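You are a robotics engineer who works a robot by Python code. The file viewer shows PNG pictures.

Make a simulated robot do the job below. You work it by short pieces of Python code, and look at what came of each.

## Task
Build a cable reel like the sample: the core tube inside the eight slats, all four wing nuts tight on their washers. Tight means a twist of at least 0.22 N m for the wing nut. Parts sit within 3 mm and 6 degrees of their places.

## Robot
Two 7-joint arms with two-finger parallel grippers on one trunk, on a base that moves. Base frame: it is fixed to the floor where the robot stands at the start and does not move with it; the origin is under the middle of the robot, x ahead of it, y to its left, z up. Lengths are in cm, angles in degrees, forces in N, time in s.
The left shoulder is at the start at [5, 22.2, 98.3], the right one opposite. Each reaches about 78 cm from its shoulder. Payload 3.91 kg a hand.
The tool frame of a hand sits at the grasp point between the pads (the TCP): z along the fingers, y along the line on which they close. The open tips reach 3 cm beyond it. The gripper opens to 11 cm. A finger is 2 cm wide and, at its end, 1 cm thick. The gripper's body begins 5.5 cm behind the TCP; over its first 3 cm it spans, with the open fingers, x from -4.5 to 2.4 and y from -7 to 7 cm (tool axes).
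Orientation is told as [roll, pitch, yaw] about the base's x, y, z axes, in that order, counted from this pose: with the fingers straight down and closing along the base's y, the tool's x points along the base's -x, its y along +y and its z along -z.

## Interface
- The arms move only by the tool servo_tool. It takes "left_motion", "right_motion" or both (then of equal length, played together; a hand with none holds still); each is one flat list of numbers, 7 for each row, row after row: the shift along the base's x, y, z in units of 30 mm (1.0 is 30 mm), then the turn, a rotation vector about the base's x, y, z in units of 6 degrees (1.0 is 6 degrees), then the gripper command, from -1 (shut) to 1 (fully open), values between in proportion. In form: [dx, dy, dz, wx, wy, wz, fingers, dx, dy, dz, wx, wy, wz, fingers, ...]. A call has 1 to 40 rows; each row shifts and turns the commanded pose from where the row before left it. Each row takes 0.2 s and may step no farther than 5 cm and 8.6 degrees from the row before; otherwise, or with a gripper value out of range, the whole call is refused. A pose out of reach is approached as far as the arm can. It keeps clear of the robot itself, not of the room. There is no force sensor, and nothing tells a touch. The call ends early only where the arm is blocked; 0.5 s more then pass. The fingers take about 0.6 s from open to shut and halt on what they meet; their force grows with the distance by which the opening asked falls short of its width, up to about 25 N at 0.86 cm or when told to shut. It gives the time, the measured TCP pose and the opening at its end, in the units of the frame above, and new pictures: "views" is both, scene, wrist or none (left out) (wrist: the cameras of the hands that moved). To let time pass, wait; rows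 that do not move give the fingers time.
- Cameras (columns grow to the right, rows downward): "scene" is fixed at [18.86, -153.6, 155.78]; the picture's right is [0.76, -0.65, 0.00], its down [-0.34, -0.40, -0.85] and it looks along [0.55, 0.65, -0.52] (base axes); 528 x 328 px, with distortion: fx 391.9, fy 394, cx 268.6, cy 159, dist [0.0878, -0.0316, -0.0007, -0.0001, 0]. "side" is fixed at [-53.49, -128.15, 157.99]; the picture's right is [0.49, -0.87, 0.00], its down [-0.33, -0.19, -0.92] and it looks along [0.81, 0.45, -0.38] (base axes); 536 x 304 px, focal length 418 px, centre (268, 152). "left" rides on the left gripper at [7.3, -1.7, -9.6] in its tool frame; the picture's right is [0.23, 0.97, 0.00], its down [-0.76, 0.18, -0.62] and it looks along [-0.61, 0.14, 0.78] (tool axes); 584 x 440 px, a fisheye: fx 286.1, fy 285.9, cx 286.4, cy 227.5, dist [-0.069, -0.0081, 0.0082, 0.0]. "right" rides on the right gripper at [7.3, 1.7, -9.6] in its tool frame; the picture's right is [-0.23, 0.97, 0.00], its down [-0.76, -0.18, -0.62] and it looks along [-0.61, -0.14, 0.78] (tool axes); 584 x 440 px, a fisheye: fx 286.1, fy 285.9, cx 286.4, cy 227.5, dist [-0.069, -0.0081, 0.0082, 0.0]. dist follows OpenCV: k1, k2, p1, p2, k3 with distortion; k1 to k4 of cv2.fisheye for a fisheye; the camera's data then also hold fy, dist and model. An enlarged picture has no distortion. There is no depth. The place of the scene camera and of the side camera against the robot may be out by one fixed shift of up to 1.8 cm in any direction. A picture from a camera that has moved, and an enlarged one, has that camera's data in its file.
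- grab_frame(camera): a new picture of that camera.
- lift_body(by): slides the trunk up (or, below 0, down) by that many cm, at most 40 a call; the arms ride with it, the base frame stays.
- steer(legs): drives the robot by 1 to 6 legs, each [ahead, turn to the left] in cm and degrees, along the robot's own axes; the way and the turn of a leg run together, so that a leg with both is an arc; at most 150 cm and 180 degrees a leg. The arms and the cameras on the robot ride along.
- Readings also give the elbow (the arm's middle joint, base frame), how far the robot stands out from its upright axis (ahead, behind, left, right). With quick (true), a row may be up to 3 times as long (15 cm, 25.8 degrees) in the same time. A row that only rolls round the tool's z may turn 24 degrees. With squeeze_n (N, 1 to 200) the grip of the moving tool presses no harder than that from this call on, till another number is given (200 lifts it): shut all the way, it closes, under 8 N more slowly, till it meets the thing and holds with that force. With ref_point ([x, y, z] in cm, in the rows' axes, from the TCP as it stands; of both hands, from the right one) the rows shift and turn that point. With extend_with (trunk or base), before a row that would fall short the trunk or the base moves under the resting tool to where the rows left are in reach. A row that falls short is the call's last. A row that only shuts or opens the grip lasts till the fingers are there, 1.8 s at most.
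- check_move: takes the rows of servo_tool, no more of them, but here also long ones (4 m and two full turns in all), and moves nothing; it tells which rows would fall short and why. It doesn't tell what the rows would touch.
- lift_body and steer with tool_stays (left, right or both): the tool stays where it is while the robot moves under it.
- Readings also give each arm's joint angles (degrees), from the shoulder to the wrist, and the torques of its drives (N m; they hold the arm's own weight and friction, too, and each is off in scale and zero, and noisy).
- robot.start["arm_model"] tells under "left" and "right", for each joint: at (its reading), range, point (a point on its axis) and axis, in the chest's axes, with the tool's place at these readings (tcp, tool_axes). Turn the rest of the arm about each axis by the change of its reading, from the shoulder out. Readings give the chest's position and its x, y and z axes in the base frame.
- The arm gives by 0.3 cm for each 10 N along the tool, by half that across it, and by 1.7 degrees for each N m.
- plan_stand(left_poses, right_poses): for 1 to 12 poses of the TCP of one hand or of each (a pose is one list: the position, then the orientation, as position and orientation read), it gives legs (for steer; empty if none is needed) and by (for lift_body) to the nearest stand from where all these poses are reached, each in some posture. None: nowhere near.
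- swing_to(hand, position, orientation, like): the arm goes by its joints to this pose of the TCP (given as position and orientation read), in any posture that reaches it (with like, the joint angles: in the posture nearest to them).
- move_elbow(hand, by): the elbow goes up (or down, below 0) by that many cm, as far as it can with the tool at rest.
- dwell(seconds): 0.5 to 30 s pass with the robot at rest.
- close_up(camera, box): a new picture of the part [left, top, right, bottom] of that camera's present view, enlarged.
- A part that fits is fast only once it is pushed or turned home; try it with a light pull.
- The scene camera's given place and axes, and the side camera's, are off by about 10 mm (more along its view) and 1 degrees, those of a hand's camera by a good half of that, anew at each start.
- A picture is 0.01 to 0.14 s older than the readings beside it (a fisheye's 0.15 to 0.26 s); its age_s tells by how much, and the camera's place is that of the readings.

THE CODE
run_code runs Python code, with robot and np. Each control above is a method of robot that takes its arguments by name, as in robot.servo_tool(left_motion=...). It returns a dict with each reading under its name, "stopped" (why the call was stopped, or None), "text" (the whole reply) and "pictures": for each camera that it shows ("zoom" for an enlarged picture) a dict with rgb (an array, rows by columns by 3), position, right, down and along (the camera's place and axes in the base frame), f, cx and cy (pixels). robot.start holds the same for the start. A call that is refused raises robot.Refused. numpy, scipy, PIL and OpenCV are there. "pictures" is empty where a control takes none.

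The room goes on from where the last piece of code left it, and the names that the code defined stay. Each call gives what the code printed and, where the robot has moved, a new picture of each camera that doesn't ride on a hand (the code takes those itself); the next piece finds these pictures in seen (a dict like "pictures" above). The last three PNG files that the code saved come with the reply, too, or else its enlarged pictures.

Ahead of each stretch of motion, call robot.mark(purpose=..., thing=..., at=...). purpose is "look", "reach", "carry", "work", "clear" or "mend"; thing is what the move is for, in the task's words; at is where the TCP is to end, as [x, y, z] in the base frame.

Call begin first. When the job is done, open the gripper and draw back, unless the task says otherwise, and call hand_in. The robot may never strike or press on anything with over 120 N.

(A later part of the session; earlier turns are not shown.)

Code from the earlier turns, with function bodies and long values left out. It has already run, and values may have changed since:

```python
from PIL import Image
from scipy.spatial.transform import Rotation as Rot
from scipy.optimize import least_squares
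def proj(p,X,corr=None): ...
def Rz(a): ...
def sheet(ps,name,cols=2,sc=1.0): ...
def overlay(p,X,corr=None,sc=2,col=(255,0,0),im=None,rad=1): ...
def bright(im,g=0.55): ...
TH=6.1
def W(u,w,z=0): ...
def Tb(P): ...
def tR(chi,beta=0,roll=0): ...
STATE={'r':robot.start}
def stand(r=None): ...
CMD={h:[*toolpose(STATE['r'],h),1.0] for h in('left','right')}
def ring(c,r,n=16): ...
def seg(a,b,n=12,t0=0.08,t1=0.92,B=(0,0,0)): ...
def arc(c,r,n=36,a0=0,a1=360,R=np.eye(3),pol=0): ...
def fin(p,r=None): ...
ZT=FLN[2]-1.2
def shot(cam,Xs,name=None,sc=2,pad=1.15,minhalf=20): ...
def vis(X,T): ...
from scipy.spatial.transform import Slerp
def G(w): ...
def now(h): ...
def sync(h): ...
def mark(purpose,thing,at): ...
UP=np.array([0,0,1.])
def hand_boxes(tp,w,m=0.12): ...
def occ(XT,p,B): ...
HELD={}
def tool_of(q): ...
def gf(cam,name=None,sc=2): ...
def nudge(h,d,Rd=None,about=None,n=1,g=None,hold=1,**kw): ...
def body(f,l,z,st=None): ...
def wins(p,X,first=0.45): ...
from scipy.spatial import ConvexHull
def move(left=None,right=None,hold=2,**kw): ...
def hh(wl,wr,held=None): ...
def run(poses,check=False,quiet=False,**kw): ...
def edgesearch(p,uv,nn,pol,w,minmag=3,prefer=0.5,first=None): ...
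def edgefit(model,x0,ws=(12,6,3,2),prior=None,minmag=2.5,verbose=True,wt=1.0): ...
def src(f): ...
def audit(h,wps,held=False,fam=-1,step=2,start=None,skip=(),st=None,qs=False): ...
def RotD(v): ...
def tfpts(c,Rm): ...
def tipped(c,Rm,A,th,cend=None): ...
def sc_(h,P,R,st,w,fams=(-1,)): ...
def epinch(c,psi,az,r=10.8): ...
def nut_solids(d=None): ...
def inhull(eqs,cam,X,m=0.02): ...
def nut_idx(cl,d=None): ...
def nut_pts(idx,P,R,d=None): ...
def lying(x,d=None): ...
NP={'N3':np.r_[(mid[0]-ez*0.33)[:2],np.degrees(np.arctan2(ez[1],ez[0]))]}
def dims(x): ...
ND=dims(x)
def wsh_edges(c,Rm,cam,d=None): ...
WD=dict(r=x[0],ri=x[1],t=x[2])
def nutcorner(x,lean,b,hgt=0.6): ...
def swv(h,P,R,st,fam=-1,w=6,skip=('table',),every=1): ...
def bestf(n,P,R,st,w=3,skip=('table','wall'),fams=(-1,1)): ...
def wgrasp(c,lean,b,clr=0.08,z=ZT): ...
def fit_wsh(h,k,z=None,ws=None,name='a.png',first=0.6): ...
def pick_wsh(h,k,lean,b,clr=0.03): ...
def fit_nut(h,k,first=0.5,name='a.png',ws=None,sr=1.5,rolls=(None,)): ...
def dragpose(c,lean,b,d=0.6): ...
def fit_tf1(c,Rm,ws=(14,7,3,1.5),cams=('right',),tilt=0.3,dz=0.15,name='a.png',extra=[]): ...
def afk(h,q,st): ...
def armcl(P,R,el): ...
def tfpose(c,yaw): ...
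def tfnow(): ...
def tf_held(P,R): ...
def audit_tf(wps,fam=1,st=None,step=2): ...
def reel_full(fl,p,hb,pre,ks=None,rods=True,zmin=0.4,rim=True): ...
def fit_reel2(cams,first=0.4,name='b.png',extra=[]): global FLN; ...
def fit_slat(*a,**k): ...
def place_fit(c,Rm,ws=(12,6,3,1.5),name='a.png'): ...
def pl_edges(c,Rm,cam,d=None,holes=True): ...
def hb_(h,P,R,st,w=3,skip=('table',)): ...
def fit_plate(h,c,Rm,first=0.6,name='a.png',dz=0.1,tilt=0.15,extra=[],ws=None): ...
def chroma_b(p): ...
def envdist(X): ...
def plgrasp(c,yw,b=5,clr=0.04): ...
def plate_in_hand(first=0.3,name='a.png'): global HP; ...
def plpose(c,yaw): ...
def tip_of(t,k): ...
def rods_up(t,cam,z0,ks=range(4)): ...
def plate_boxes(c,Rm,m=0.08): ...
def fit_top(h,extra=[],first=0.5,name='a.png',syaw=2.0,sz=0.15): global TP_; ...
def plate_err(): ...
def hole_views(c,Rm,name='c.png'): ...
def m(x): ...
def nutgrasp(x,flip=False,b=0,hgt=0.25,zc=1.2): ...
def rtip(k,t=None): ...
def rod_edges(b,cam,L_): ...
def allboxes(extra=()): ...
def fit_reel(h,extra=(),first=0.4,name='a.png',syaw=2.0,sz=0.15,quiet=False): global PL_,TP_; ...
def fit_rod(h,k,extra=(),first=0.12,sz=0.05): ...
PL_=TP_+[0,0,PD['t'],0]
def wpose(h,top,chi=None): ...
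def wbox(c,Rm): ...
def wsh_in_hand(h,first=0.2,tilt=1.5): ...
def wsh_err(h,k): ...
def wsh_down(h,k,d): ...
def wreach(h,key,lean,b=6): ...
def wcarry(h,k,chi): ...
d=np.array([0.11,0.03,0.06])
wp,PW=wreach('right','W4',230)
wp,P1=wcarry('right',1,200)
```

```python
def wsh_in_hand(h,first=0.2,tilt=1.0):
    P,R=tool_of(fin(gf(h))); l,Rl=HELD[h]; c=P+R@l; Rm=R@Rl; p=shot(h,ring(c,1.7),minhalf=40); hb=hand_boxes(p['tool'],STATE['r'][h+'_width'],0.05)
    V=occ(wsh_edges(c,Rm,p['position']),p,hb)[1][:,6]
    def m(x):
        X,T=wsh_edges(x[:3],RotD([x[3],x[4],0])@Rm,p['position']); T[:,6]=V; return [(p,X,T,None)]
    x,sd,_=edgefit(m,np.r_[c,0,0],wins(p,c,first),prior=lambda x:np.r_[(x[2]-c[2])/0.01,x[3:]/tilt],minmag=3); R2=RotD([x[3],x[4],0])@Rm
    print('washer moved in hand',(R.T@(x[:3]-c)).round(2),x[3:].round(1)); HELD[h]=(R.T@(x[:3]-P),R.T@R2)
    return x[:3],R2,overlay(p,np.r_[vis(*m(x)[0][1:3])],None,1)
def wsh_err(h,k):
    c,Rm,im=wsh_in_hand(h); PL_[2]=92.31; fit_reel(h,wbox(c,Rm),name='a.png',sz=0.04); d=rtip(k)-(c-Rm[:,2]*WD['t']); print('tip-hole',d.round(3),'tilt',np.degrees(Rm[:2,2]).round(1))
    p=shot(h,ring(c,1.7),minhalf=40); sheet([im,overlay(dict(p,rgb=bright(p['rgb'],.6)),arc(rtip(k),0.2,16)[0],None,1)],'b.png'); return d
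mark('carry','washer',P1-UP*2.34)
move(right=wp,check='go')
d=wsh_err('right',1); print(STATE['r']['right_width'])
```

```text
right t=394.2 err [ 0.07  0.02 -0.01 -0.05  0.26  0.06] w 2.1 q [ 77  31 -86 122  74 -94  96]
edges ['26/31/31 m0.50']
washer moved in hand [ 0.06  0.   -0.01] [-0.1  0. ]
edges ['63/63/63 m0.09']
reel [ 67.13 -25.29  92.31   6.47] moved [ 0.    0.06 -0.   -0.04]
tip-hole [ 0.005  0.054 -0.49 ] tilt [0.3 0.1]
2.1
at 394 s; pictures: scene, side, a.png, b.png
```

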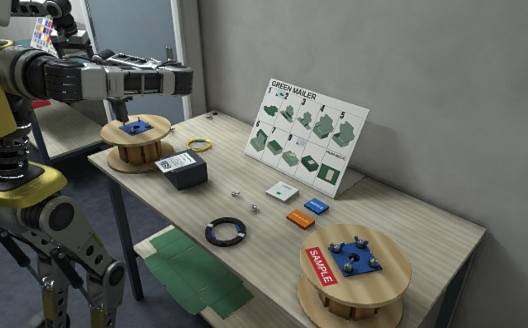

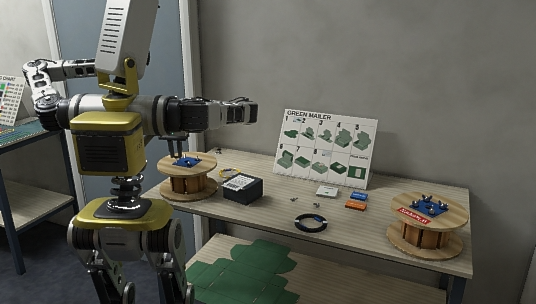

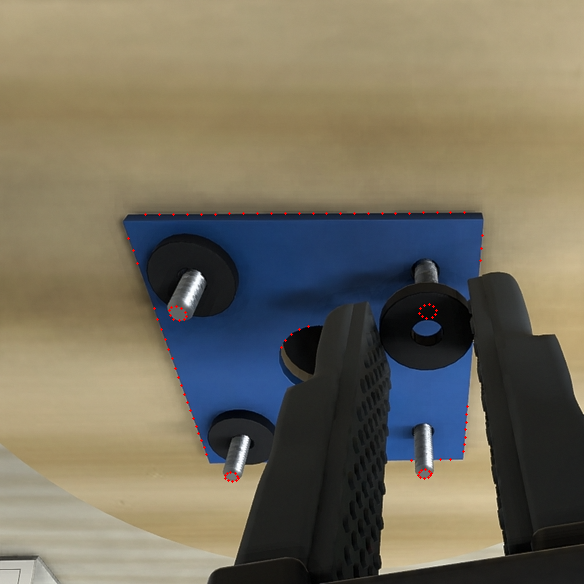

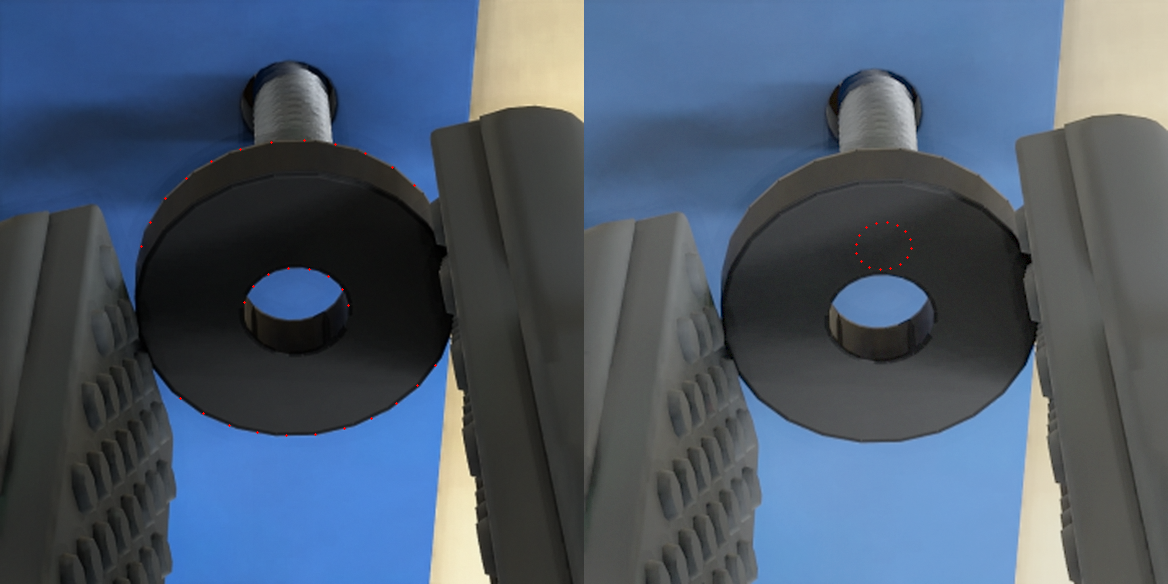

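```python
nudge('right',d-UP*0.2+[0.02,0,0],n=1,hold=2); d=wsh_err('right',1)
assert np.hypot(d[0],d[1])<0.15 and d[2]>0.03
wsh_down('right',1,d)
```

```text
right t=394.9 err [ 0.03 -0.03  0.01 -0.04  0.23  0.04] w 2.1 q [ 76  31 -87 122  73 -94  96]
edges ['24/31/31 m0.58']
washer moved in hand [ 0.01 -0.   -0.  ] [ 0.2 -0.3]
edges ['54/54/54 m0.08']
reel [ 67.12 -25.29  92.27   6.42] moved [-0.   -0.01 -0.04 -0.05]
tip-hole [0.015 0.046 0.136] tilt [-0.  -0.1]
 right t=395.8 err [ 0.16 -0.   -0.02 -0.09  0.2   0.07] w 2.1 q [ 74  31 -88 121  70 -92  96]
edges ['26/30/31 m0.51']
washer moved in hand [ 0.01 -0.   -0.01] [0.  0.1]
gap to plate 0.05 off axis [0.11 0.  ]
at 396 s; pictures: scene, side, a.png, b.png
```

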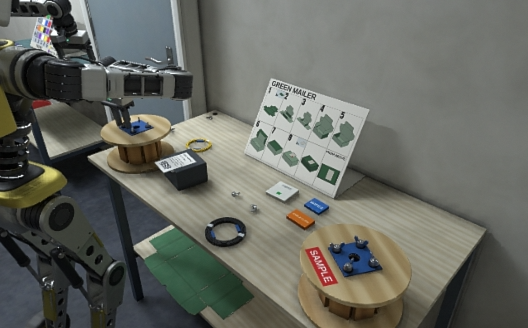

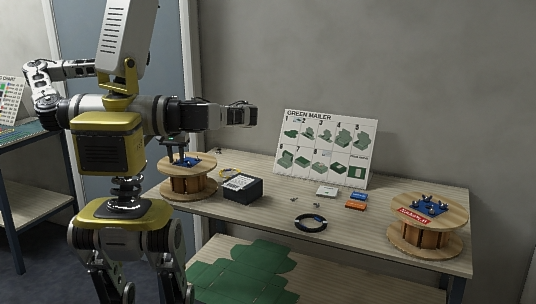

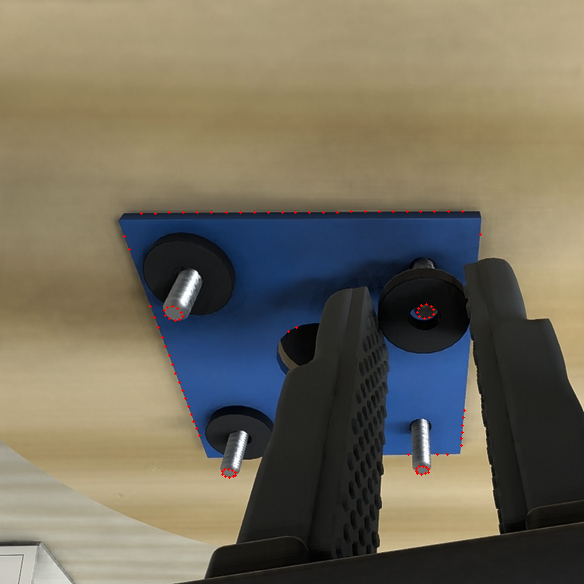

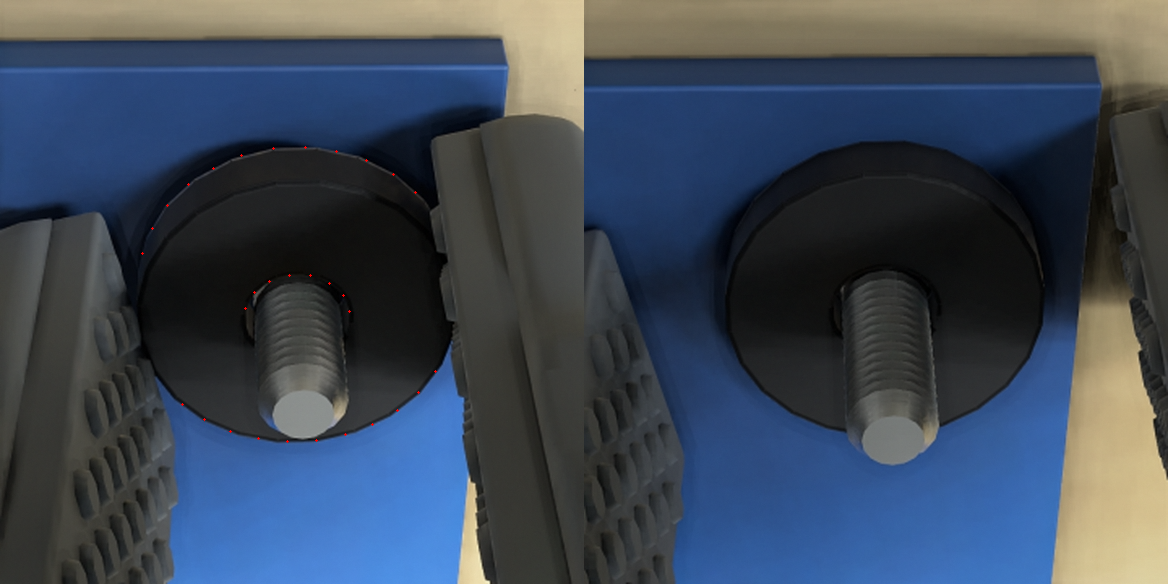

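```python
def nutho(f,l,z,elev,az=90,st=None):
    """nut frame for the hand-over: axis (hub->wings) 'elev' up toward azimuth az of the body"""
    st=stand() if st is None else st; Ro=Rz(st[3]+az)@Rot.from_euler('y',-elev,degrees=True).as_matrix()
    return body(f,l,z,st),np.c_[Ro[:,1],Ro[:,2],Ro[:,0]]
def giver(P,R,zc=1.1,deep=0.55,b=0):
    z=-R[:,1]; x=-R[:,2]; Rt=np.c_[x,np.cross(z,x),z]; return P+R[:,2]*zc+z*deep-z*3,Rt
def taker(P,R,sg=1,tip=0.2):
    z=-R[:,2]; x=R[:,0]*sg; Rt=np.c_[x,np.cross(z,x),z]; return P+R[:,2]*tip-z*3,Rt
st=stand()
for f,l in((40,-12),(42,-18),(46,-22)):
  for z in(100,104,108):
    for el in(50,65):
        P,R=nutho(f,l,z,el); print(f,l,z,el,Tb(P).round(),'A',hb_('right',*giver(P,R),st,3.4),'B',hb_('left',*taker(P,R,1),st,3),np.round(np.degrees(np.arctan2(*taker(P,R,1)[1][1::-1,0]))))
```

```text
40 -12 100 50 [ 17. -14. 100.] A 31 (5.8, 'rods') [ 53  60 -57 112 111 -61 -52] B 39 (4.5, 'rods') [ 65  17 -69 101  77 -68  76] -154.0
40 -12 100 65 [ 17. -14. 100.] A 35 (5.8, 'rods') [ 45  62 -56 108 129 -54 -72] B 33 (5.1, 'rods') [ 91  11 -93  94  94 -62  82] -154.0
40 -12 104 50 [ 17. -14. 104.] A 30 (9.8, 'rods') [ 46  54 -39 113 106 -74 -44] B 42 (8.5, 'rods') [ 89  20 -89 101  96 -51  79] -154.0
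40 -12 104 65 [ 17. -14. 104.] A 33 (9.7, 'top') [ 40  60 -41 110 123 -61 -62] B 33 (9.1, 'rods') [ 96  11 -91  94  99 -65  82] -154.0
40 -12 108 50 [ 17. -14. 108.] A 30 (13.8, 'rods') [ 49  52 -35 114 107 -79 -39] B 42 (12.5, 'rods') [ 97  20 -91 101 104 -51  78] -154.0
40 -12 108 65 [ 17. -14. 108.] A 32 (13.6, 'top') [ 46  61 -41 112 125 -63 -56] B 33 (13.1, 'rods') [101  10 -89  92 104 -68  82] -154.0
42 -18 100 50 [ 21. -19. 100.] A 40 (6.4, 'rods') [ 40  59 -38 104 111 -75 -60] B 30 (5.1, 'rods') [ 81   8 -87  87  90 -52  76] -154.0
42 -18 100 65 [ 21. -19. 100.] A 33 (6.5, 'rods') [ 38  62 -43  98 131 -67 -77] B 21 (5.6, 'rods') [ 88  -2 -89  78  92 -66  78] -154.0
42 -18 104 50 [ 21. -19. 104.] A 38 (10.2, 'rods') [ 50  62 -44 105 116 -74 -57] B 30 (8.8, 'rods') [ 91   8 -92  87 100 -49  76] -154.0
42 -18 104 65 [ 21. -19. 104.] A 32 (10.3, 'rods') [ 42  64 -42 101 132 -68 -72] B 21 (9.4, 'rods') [ 97  -2 -93  77 103 -64  78] -154.0
42 -18 108 50 [ 21. -19. 108.] A 38 (14.1, 'rods') [ 69  66 -61 105 125 -71 -57] B 30 (12.7, 'rods') [ 93   8 -87  87 101 -55  77] -154.0
42 -18 108 65 [ 21. -19. 108.] A 33 (14.2, 'rods') [ 44  63 -36 102 131 -72 -65] B 20 (13.3, 'rods') [ 99  -2 -88  76 103 -70  78] -154.0
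46 -22 100 50 [ 26. -22. 100.] A 38 (8.0, 'top') [ 54  60 -52  90 119 -76 -71] B 20 (6.7, 'top') [ 82  -3 -87  67  97 -53  65] -154.0
46 -22 100 65 [ 26. -22. 100.] A 34 (8.1, 'top') [ 42  57 -41  83 129 -78 -81] B 9 (7.3, 'top') [ 89 -13 -91  55 100 -66  66] -154.0
46 -22 104 50 [ 26. -22. 104.] A 38 (12.0, 'top') [ 65  63 -60  91 125 -76 -68] B 20 (10.7, 'top') [ 89  -3 -89  68 104 -54  66] -154.0
46 -22 104 65 [ 26. -22. 104.] A 33 (12.1, 'top') [ 46  59 -41  86 131 -79 -76] B 9 (11.3, 'top') [ 95 -13 -92  55 106 -67  66] -154.0
46 -22 108 50 [ 26. -22. 108.] A 33 (16.0, 'top') [ 67  62 -55  91 124 -81 -63] B 20 (14.7, 'top') [ 97  -3 -93  67 114 -52  65] -154.0
46 -22 108 65 [ 26. -22. 108.] A 32 (16.0, 'sign') [ 48  58 -36  87 129 -83 -69] B 8 (15.3, 'rods') [101 -14 -93  53 112 -69  65] -154.0
at 396 s; pictures: none, as the robot has not moved
```

```python
def nutgrasp(x,flip=False,b=0,hgt=0.22,zc=1.1):
    P,R=lying(np.r_[x[:3]]); chi=x[2]+(0 if flip else 180); Rt=tR(chi,b); c=P+R[:,2]*zc
    return np.r_[c[:2],ZT+0.74]+Rt[:,2]*((0.74-hgt)/np.cos(np.radians(b)))-Rt@[0,0,3],Rt
def slerp(R0,R1,t): return Slerp([0,1],Rot.from_matrix([R0,R1]))(t).as_matrix()
PN,RN=nutgrasp(NP['N3']); P0,R0,_=CMD['right']
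wp=[(P0+UP*4.5,None,G(3.6),2.5),(W(19,-30,100),slerp(R0,RN,0.35),G(4.2)),(W(22,-52,97.5),slerp(R0,RN,0.75),G(4.6)),(PN+UP*9,RN,None),(PN+UP*3,RN,None,3.0)]
audit('right',wp,qs=True); ok=move(right=wp,check=True)
```

```text
right 22/-0.8ro[ 75 -86  98] 20/2.2ro[ 77 -94  92] 16/2.8ro[ 79 -93  69] 16/4.9[ 80 -91  39] 18/6.3[ 81 -90   9] 22/8.0[ 82 -89 -20] 27/8.1[ 83 -88 -50] 21/10.9[ 83 -85 -78] 21/11.6[  82  -84 -106] 21/8.1[  86  -76 -128] 14/4.2[  92  -64 -133] 11/3.3ta[  86  -68 -134]
24 rows: every row is in reach
at 396 s; pictures: scene, side
```

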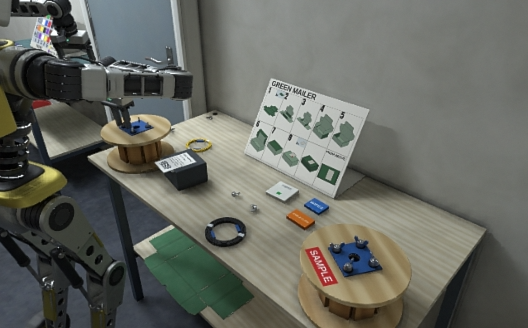

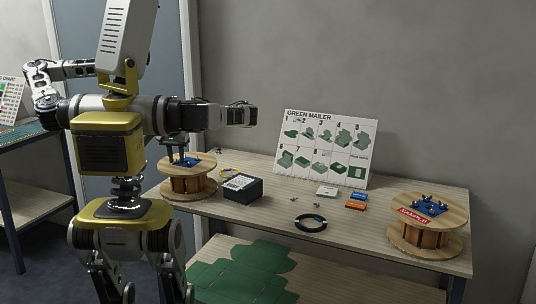

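```python
mark('reach','wing nut',PN)
move(right=wp,check='go')
x=fit_nut('right','N3',first=0.7,sr=4)
```

```text
right t=401.3 err [ 0.11 -0.12 -0.05  0.02 -0.15 -0.04] w 4.52 q [  63   96 -100   77  103  -55 -135]
N3 [ 80.22 -78.14 137.4   -0.03   0.45   0.23] moved [-0.14 -0.11 -0.5 ] good [np.float64(0.57)]
at 401 s; pictures: scene, side, a.png
```

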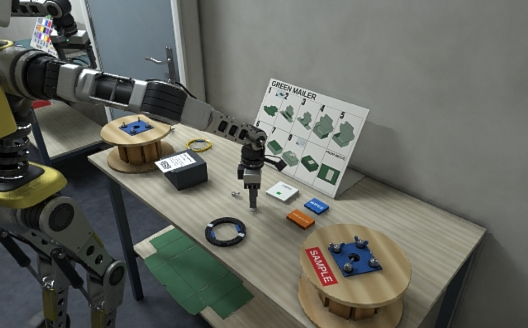

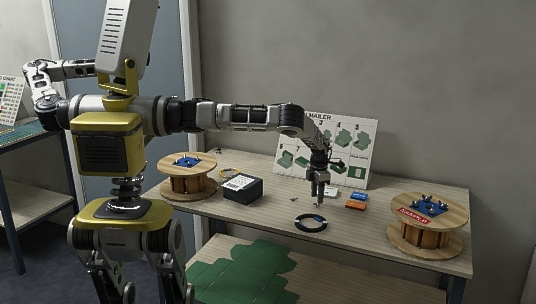

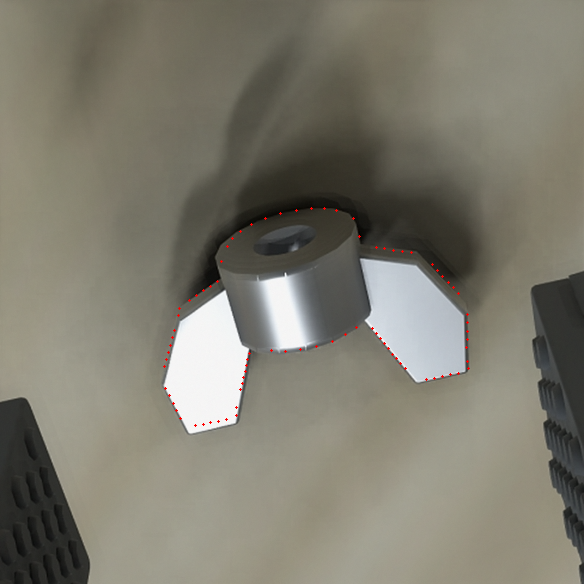

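```python
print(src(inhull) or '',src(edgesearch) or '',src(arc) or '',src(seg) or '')
def nut_model(d,cl=None):
    """sample points and tangents in the nut frame; with cl, also which of them are seen"""
    Wg=d['W']; Xs=[];Ts=[];own=[]; n=len(Wg)
    for j,s in enumerate((1,-1)):
        for y in(-1,1):
            for i in range(n-1):
                a=np.array([s*Wg[i][0],y*d['t']/2,Wg[i][1]]); b=np.array([s*Wg[i+1][0],y*d['t']/2,Wg[i+1][1]])
                for t in np.linspace(0.15,0.85,6): Xs.append(a+(b-a)*t); Ts.append((b-a)/np.linalg.norm(b-a))
    for r,z,m in((d['r']-d['ch'],0,28),(d['r']-d['ch'],d['h'],28),(d['r'],d['ch'],28),(d['r'],d['h']-d['ch'],28),(d['rb'],0,14),(d['rb'],d['h'],14)):
        X,T=arc([0,0,z],r,m); Xs+=list(X); Ts+=list(T[:,:3])
    X=np.array(Xs); T=np.array(Ts)
    return X,T
def nut_vis(d,cl):
    X,T=nut_model(d); Hs=[ConvexHull(V).equations for V in nut_solids(d)]; V=np.ones(len(X),bool)
    for H_ in Hs: V&=~inhull(H_,cl,X+(cl-X)/np.linalg.norm(cl-X,axis=1)[:,None]*0.03,-0.008)
    n0=120; rad=X[:,:2]/np.maximum(np.linalg.norm(X[:,:2],axis=1),1e-6)[:,None]; v=(cl-X)/np.linalg.norm(cl-X,axis=1)[:,None]; side=(rad*v[:,:2]).sum(1)
    # keep one of the two chamfer circles at each end: the one that shows
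    sl=lambda i:slice(n0+28*i,n0+28*i+28)
    for i_in,i_out,sg in((0,2,-1),(1,3,1)):
        cham=(side+sg*v[:,2])>0; face=sg*v[:,2]>0
        V[sl(i_in)]&=(cham&~face|face&~cham)[sl(i_in)]|(face&(side>0))[sl(i_in)]&False
        V[sl(i_out)]&=((cham&(side<0))|(~cham&(side>0))|(cham&face&(side>0)))[sl(i_out)]
    return V
def nut_side(d,cl):
    D=np.hypot(cl[0],cl[1]); e1=np.r_[cl[:2]/D,0]; e2=np.cross(UP,e1); a=np.arccos(min(0.99,d['r']/D))
    X=np.array([d['r']*(np.cos(a)*e1+s*np.sin(a)*e2)+UP*z for s in(-1,1) for z in np.linspace(0.18,d['h']-0.18,6)]); return X,np.tile(UP,(12,1))
def nut_all(d,P,R,cl,V=None):
    X,T=nut_model(d); X2,T2=nut_side(d,cl)
    if V is None:
        V2=np.ones(12,bool)
        for S_ in nut_solids(d)[1:]: V2&=~inhull(ConvexHull(S_).equations,cl,cl+(X2-cl)*1.3,-0.008)
        V=np.r_[nut_vis(d,cl),V2&(np.hypot(cl[0],cl[1])>1.5)]*1.0
    X=np.r_[X,X2]; T=np.r_[T,T2]; return P+X@R.T,np.c_[T@R.T,np.zeros((len(X),3)),V]
P,R=lying(NP['N3']); pN3=shot('right',ring(P+R[:,2],2.0),minhalf=30); cl=R.T@(pN3['position']-P)
X,T=nut_all(ND,P,R,cl); Image.fromarray(overlay(pN3,vis(X,T),None,2)).save('a.png')
```

```text
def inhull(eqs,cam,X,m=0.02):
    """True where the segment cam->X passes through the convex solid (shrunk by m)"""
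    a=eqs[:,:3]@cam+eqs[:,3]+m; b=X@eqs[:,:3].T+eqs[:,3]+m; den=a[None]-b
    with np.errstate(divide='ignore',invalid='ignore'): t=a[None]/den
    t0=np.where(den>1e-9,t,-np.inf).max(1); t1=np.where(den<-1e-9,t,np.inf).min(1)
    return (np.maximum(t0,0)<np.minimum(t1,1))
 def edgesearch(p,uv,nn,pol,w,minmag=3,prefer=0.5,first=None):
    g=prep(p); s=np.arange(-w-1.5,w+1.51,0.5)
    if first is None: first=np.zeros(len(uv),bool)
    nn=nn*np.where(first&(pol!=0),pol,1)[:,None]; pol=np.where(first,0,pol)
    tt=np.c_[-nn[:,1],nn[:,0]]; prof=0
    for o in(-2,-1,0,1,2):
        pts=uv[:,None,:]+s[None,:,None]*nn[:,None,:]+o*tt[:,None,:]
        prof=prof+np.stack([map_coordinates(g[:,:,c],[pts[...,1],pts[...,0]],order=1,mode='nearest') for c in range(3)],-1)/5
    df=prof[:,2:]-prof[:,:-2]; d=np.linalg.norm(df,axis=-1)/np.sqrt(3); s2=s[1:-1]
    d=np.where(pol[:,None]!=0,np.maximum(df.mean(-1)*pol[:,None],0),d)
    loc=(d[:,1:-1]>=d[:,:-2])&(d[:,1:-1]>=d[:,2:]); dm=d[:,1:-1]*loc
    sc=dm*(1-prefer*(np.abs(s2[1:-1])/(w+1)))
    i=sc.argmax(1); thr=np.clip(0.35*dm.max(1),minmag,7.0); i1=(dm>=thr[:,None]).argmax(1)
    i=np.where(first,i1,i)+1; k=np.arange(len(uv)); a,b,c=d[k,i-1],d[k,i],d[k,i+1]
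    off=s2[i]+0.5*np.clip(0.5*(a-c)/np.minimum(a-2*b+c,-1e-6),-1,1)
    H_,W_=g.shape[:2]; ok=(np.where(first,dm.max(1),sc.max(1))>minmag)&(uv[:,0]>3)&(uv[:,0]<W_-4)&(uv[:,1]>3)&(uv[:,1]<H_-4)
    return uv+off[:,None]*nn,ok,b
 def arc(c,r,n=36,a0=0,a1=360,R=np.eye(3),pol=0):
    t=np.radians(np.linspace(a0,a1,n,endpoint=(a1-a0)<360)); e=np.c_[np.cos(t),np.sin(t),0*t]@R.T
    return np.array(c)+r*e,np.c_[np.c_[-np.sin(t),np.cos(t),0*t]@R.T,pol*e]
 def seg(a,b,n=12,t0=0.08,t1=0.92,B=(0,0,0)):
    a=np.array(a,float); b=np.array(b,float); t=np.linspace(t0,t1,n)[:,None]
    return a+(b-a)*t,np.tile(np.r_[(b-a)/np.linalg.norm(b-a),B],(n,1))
at 401 s; pictures: a.png
```

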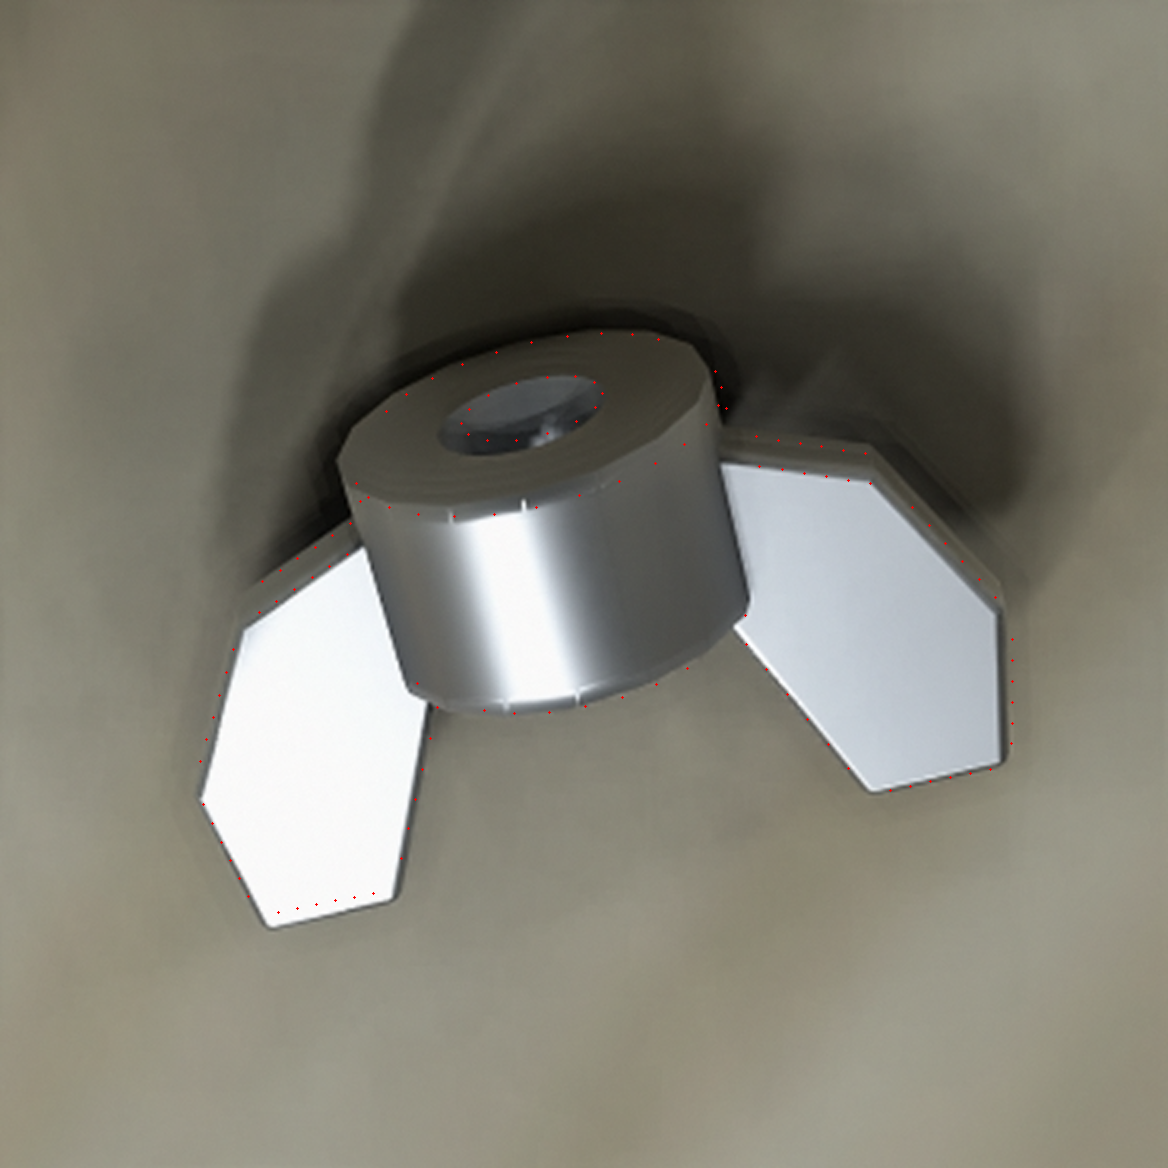

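```python
uvL=np.array([(243,631),(201,800),(270,928),(394,898)]); uvR=np.array([(872,483),(999,612),(1002,762),(873,793)])
uv=(np.r_[uvL,uvR]+0.5)/2-0.5
def cpts(x,Wg,t):
    P,R=lying(x); return P+np.array([[s*r,t/2,z] for s in SG for r,z in Wg[1:5]])@R.T
best=None
for SG in((1,-1),(-1,1)):
    x0=NP['N3'].copy(); s=least_squares(lambda x:np.r_[(proj(pN3,cpts(x,ND['W'],ND['t']))-uv).ravel(),x[3]/0.05,x[5]/1.0],x0); print(SG,s.x.round(2),s.fun.round(1))
    if best is None or s.cost<best[0]: best=(s.cost,s.x,SG)
xb=best[1]
def mkd(y):
    d=dict(ND); d['r'],d['h'],d['t'],d['ch'],d['rb']=y[:5]; W_=ND['W'].copy(); W_[0,1]=y[5]; W_[1:5]=y[6:14].reshape(4,2); W_[5,0]=y[14]; d['W']=W_; return d
y0=np.r_[ND['r'],ND['h'],ND['t'],0.05,0.32,ND['W'][0,1],ND['W'][1:5].ravel(),ND['W'][5,0]]
P,R=lying(xb); cl=R.T@(pN3['position']-P); V=nut_all(mkd(y0),P,R,cl)[1][:,6]
def m(x):
    d=mkd(x[6:]); P,R=lying(x[:6],d); X,T=nut_all(d,P,R,cl,V); return [(pN3,X,T,None)]
x,sd,_=edgefit(m,np.r_[xb,y0],(5,3,2,1.5),prior=lambda x:np.r_[x[3]/0.05,x[5]/0.5,(x[6:]-y0)/0.02],minmag=3)
print(x[:6].round(2),x[6:].round(3),(x[6:]-y0).round(3)); X,T=m(x)[0][1:3]; Image.fromarray(overlay(pN3,vis(X,T),None,2,rad=2)).save('a.png'); xN=x.copy()
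```

```text
(1, -1) [ 80.18 -78.   139.37   0.07 181.31   0.07] [-1.7  4.5 -0.6 -1.3 -1.1 -1.8  3.  -1.4  2.5  2.3  0.5 -0.   1.3 -1.6 -4.  -1.1  1.3  0.1]
(-1, 1) [ 80.21 -78.03 140.04  -0.17   2.78  -1.92] [-3.2  2.9 -1.2 -1.7 -1.  -0.8  3.  -0.3  1.5  0.5  1.  -0.3  2.9 -0.2 -3.   0.2 -3.4 -1.9]
edges ['104/105/119 m0.19']
[ 80.22 -78.08 138.62  -0.06  -0.12  -0.  ] [0.74  0.906 0.287 0.003 0.339 0.324 1.286 0.55  1.665 1.227 1.569 1.875 1.027 1.874 0.607] [ 0.003 -0.059  0.002 -0.047  0.019 -0.009 -0.038 -0.017 -0.035  0.016 -0.032  0.009  0.016  0.006  0.036]
at 401 s; pictures: a.png
```

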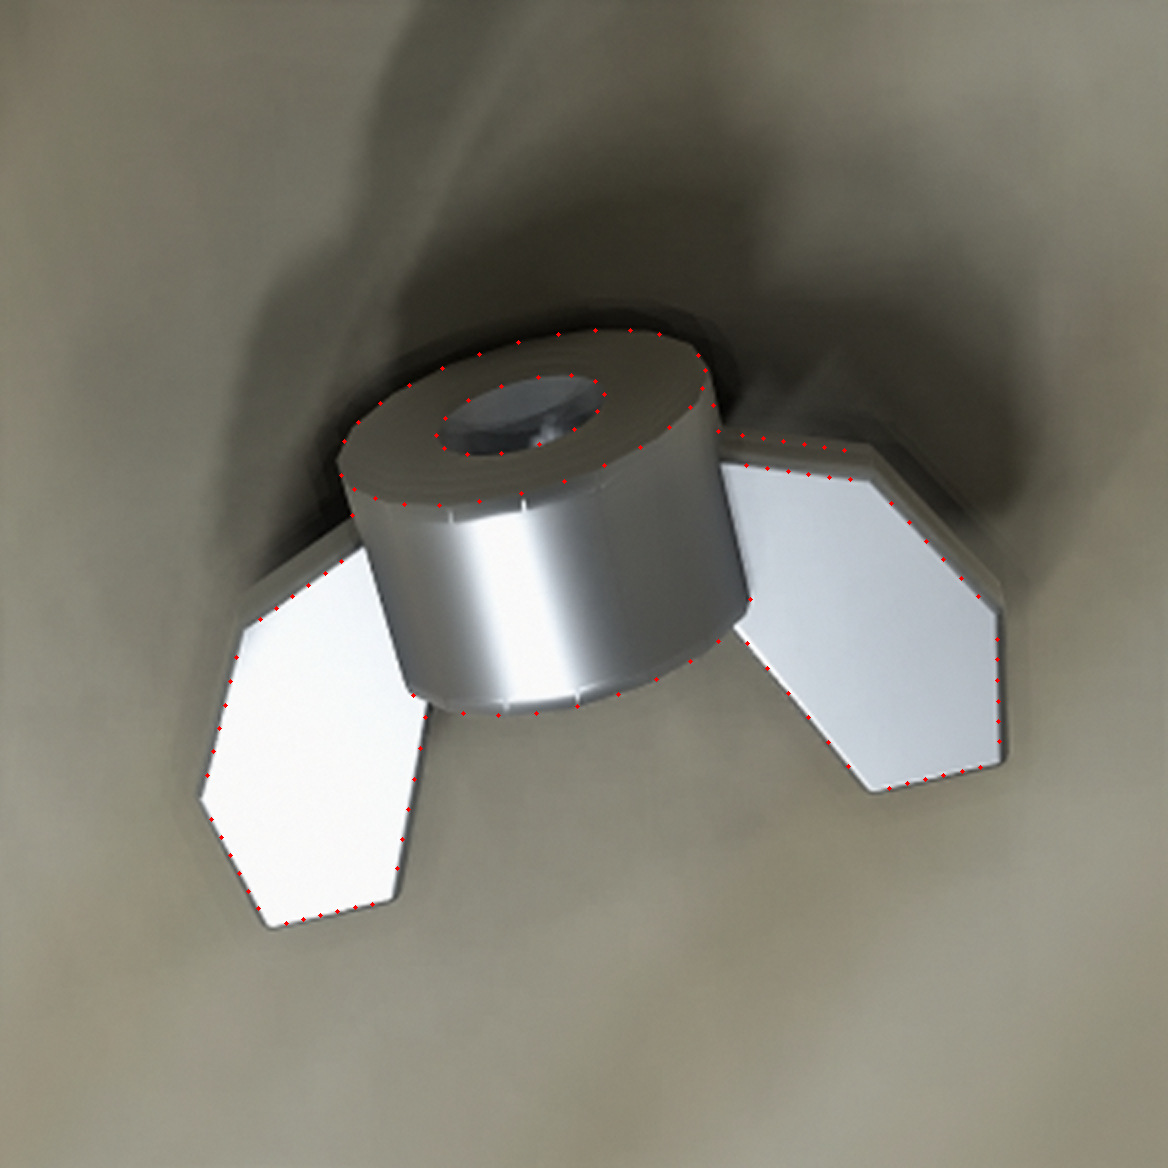

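```python
ND0=ND; y=xN[6:].copy(); y[1]=0.925; y[3]=0.025; y[6:14:2]+=[0.01,0.012,0.01,-0.01]; ND=mkd(y); NP['N3']=xN[:6]*[1,1,1,0,1,1]
def fit_np(cams,P,R,st=(0.15,0.15,0.15),sr=(3,3,3),first=0.3,extra=(),name='a.png',half=2.1,quiet=False,hm=0.05):
    """pose of a nut from hand cameras; st, sr: prior spreads along and about the nut's axes"""
    ps=[shot(h,P+np.array([[a,b,c] for a in(-1.7,1.7) for b in(-.8,.8) for c in(0,1.9)])@R.T,minhalf=35,pad=1.25) for h in cams]
    hb=sum([hand_boxes(now(q),STATE['r'][q+'_width'],hm) for q in('left','right')],[])+list(extra); x=np.zeros(6); pose=lambda x:(P+R@x[:3],R@RotD(x[3:]))
    for ws in(wins(ps[0],P,first)[:-1],(3,2,1.5)):
        P1,R1=pose(x); cls=[R1.T@(p['position']-P1) for p in ps]; Vs=[occ(nut_all(ND,P1,R1,cl),p,hb)[1][:,6] for p,cl in zip(ps,cls)]
        def m(x): return [(p,)+nut_all(ND,*pose(x),cl,V)+(None,) for p,cl,V in zip(ps,cls,Vs)]
        x,sd,obs=edgefit(m,x,ws,prior=lambda x:np.r_[x[:3]/st,x[3:]/sr],minmag=3,verbose=False)
    good=[((np.abs(((proj(p,X)-e)*nn).sum(1))<1)&ok).sum()/max(1,T[:,6].sum()) for (p,X,T,_),(e,nn,ok) in zip(m(x),obs)]
    if not quiet: print('nut moved (own axes)',x[:3].round(2),x[3:].round(1),'good',np.round(good,2),[int(V.sum()) for V in Vs])
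    STATE['nutims']=[overlay(p,vis(X,T),None,1) for p,X,T,_ in m(x)]; STATE['nutgood']=good
    if name: sheet(STATE['nutims'],name,cols=len(ps))
    return pose(x)
def fit_lying(h,k,first=0.5,sr=2.0,name='a.png'):
    x0=np.r_[NP[k],np.zeros(6-len(NP[k]))]; P,R=fit_np([h],*lying(x0),st=(0.5,0.06,0.5),sr=(1,8,sr),first=first,name=name)
    az=np.degrees(np.arctan2(R[1,2],R[0,2])); roll=np.degrees(np.arcsin(R[2,0])); NP[k]=np.array([P[0],P[1],az,0,roll,0]); print(k,NP[k].round(2),'z',(P[2]-ZT).round(2)); return P,R
def nut_in_hand(h,st=(0.05,0.05,0.1),sr=(4,2,3),first=0.25,name='a.png',extra=()):
    P,R=tool_of(fin(gf(h))); l,Rl=HELD[h]; Pn,Rn=fit_np([h],P+R@l,R@Rl,st,sr,first,extra,name); HELD[h]=(R.T@(Pn-P),R.T@Rn); return Pn,Rn
PN,RN=nutgrasp(NP['N3']); sync('right')
move(right=[(PN,RN,None,1.5)],smooth=2)
Pn,Rn=fit_lying('right','N3',first=0.3); P,R=tool_of(fin(gf('right'))); print('in tool',(R.T@(Pn+Rn[:,2]*1.2-P)).round(2),(R.T@Rn).round(2).tolist())
```

```text
right t=402.9 err [ 0.05  0.04  0.08 -0.14  0.09 -0.04] w 4.52 q [  61   93 -103   74  105  -50 -137]
nut moved (own axes) [ 0.03 -0.05 -0.01] [-0.5  0.3  0.3] good [0.61] [122]
N3 [ 80.22 -78.11 138.89   0.     0.23   0.  ] z 0.69
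in tool [-0.1   0.09  2.6 ] [[0.01, 0.01, -1.0], [1.0, -0.0, 0.01], [-0.0, -1.0, -0.01]]
at 403 s; pictures: scene, side, a.png
```

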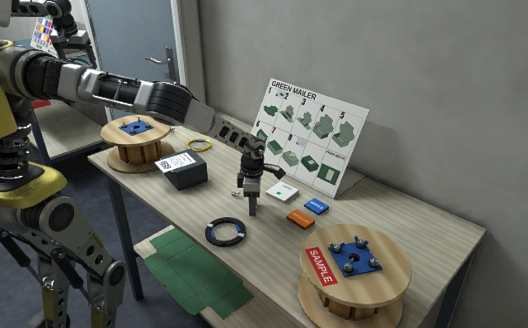

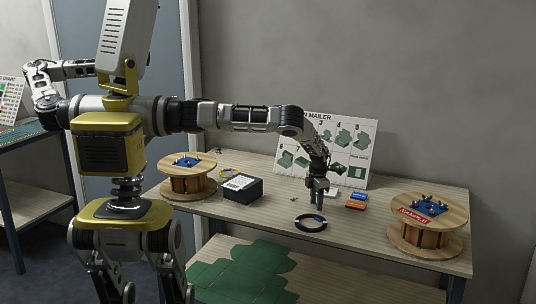

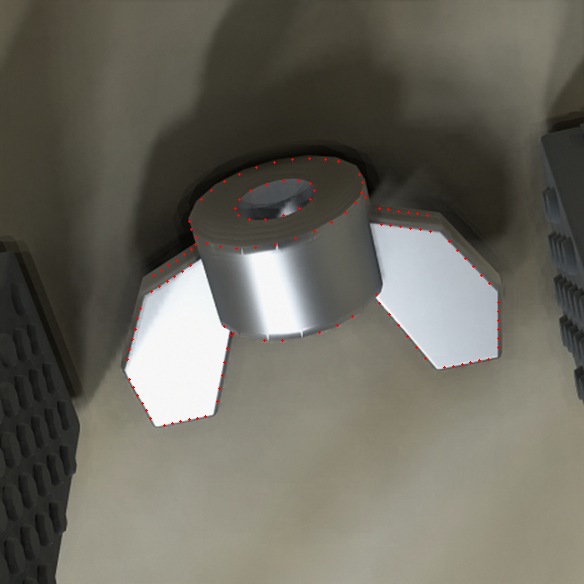

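```python
Pc,Rc,_=CMD['right']; Pc=Pc-UP*0.1+Rc[:,1]*0.07
run({'right':[(Pc,Rc,G(3.9)),(Pc,Rc,G(3.3))]+[(Pc,Rc,G(2.8))]*3})
P,R=tool_of(fin(gf('right'))); l=R.T@(Pn-P); l[1]=0; HELD['right']=(l,R.T@Rn)
Pn,Rn=nut_in_hand('right',st=(0.08,0.06,0.15)); print(HELD['right'][0].round(2),HELD['right'][1].round(3))
```

```text
right t=404.1 err [-0.03  0.02  0.07 -0.17  0.12 -0.05] w 3.29 q [  60   93 -104   74  106  -50 -137]
nut moved (own axes) [-0.    0.04  0.  ] [ 1.1 -0.8 -1.3] good [0.51] [109]
[ 1.14 -0.    2.46] [[-0.008 -0.011 -1.   ]
 [ 1.     0.022 -0.008]
 [ 0.022 -1.     0.011]]
at 404 s; pictures: scene, side, a.png
```

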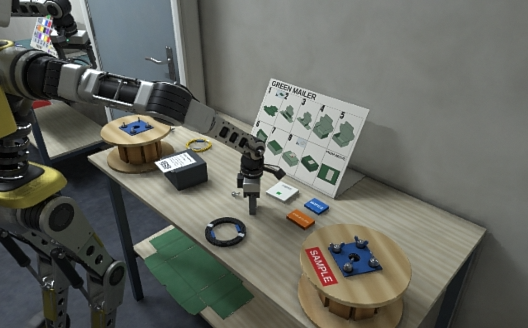

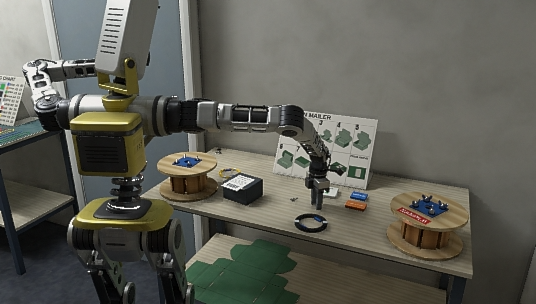

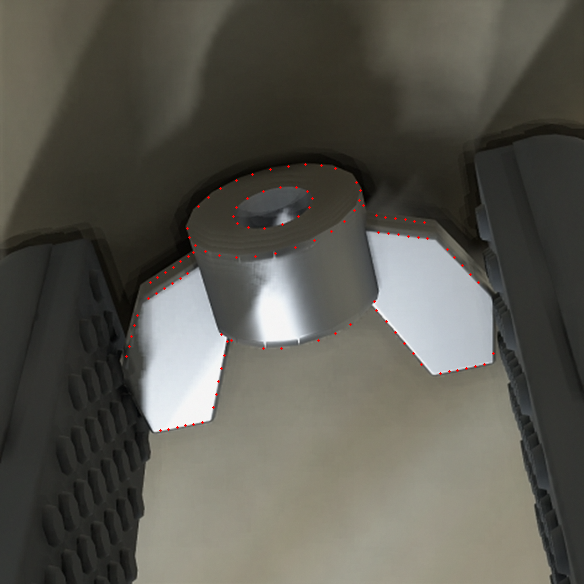

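```python
def heldtool(h,P,R):
    l,Rl=HELD[h]; Rt=R@Rl.T; return P-Rt@l,Rt
PH,RH_=nutho(42,-18,102,55)
PA,RA=heldtool('right',PH,RH_); mark('carry','wing nut',PA)
nudge('right',UP*3,n=2,hold=1)
Pn,Rn=nut_in_hand('right',sr=(10,2,3)); print(HELD['right'][0].round(2),HELD['right'][1].round(3))
PA,RA=heldtool('right',PH,RH_); PB,RB=taker(PH,RH_)
P0,R0,_=CMD['right']
wr=[(P0+UP*7,slerp(R0,RA,0.1),None),(W(22,-48,101),slerp(R0,RA,0.6),None),(PA+[0,0,0.5]-Rz(TH)@[0,5,0],RA,None),(PA,RA,None,2.5)]
wl=[(PB-RB[:,2]*5,RB,G(2.9),2.0)]
audit('right',wr,qs=True); audit('left',wl,qs=True); hh(wl,wr); ok=move(left=wl,right=wr,check=True)
```

```text
right t=405.0 err [ 0.03 -0.08  0.07 -0.18  0.07  0.  ] w 3.29 q [  62   96 -100   78  102  -55 -135]
nut moved (own axes) [-0.    0.01 -0.01] [ 0.1 -0.  -0.1] good [0.58] [109]
[ 1.15 -0.    2.45] [[-0.009 -0.013 -1.   ]
 [ 1.     0.024 -0.009]
 [ 0.024 -1.     0.013]]
right 11/4.5[  91  -67 -135] 19/9.5[  91  -83 -133] 13/13.3[  98  -93 -122] 19/11.3[ 110  -95 -110] 22/11.0[119 -92 -98] 29/12.3[126 -85 -88] 31/10.3[132 -75 -80] 30/9.5[134 -66 -75] 28/8.4[135 -62 -74] 28/8.4[135 -62 -74]
left 11/18.6[  90 -104   98] 11/17.6[  88 -103   97] 13/16.9[  85 -101   96] 15/15.3[  82 -100   93] 20/14.0[ 81 -94  91] 29/12.0[ 83 -86  88] 35/11.1[ 86 -78  84] 31/10.9[ 86 -73  79] 31/10.8[ 89 -70  78]
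hand-hand [65.1, 60.8, 53.0, 44.0, 34.7, 23.5, 12.4, 4.6, 3.3]
19 rows: every row is in reach
at 405 s; pictures: scene, side, a.png
```

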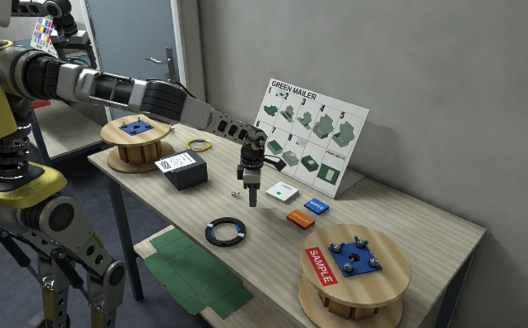

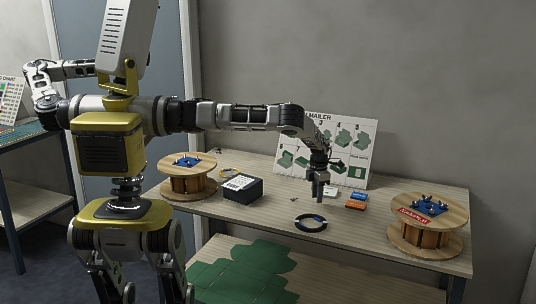

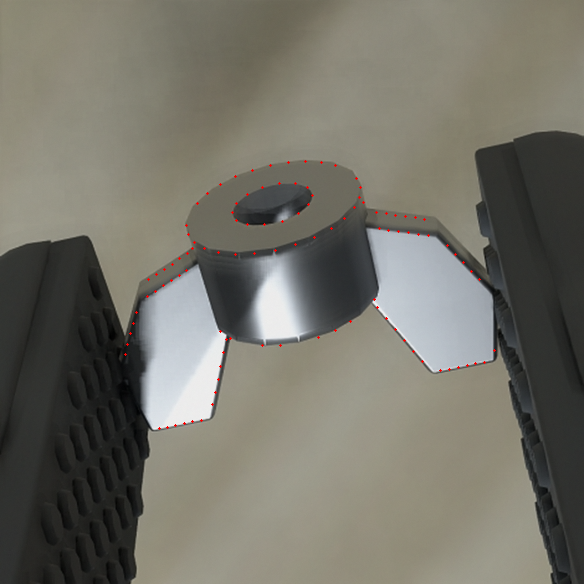

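```python
move(left=wl,right=wr,check='go')
Pn,Rn=nut_in_hand('right',sr=(10,2,3),name='a.png'); print(HELD['right'][0].round(2))
Pn2,Rn2=fit_np(['left'],Pn,Rn,st=(0.3,0.3,0.3),sr=(1,1,1),first=0.5,name='b.png')
P,R=now('left'); print('nut in left',(R.T@(Pn2-P)).round(2),(R.T@Rn2).round(3).tolist())
```

```text
left t=409.3 err [ 0.07  0.04  0.14  0.18 -0.16  0.12] w 2.87 q [ 89  10 -82  89  95 -63  78]
 right t=409.3 err [-0.02  0.33  0.11 -0.19 -0.06  0.11] w 3.29 q [ 81  68 -89 102 139 -60 -76]
nut moved (own axes) [-0.01 -0.11  0.06] [-1.5  0.2 -0.7] good [0.69] [109]
[ 1.09 -0.02  2.57]
nut moved (own axes) [-0.31 -0.14 -0.36] [-2.   0.1  2.1] good [0.32] [92]
nut in left [-0.32  0.51  8.37] [[1.0, -0.027, 0.001], [-0.027, -0.998, -0.057], [0.003, 0.057, -0.998]]
at 409 s; pictures: scene, side, a.png, b.png
```

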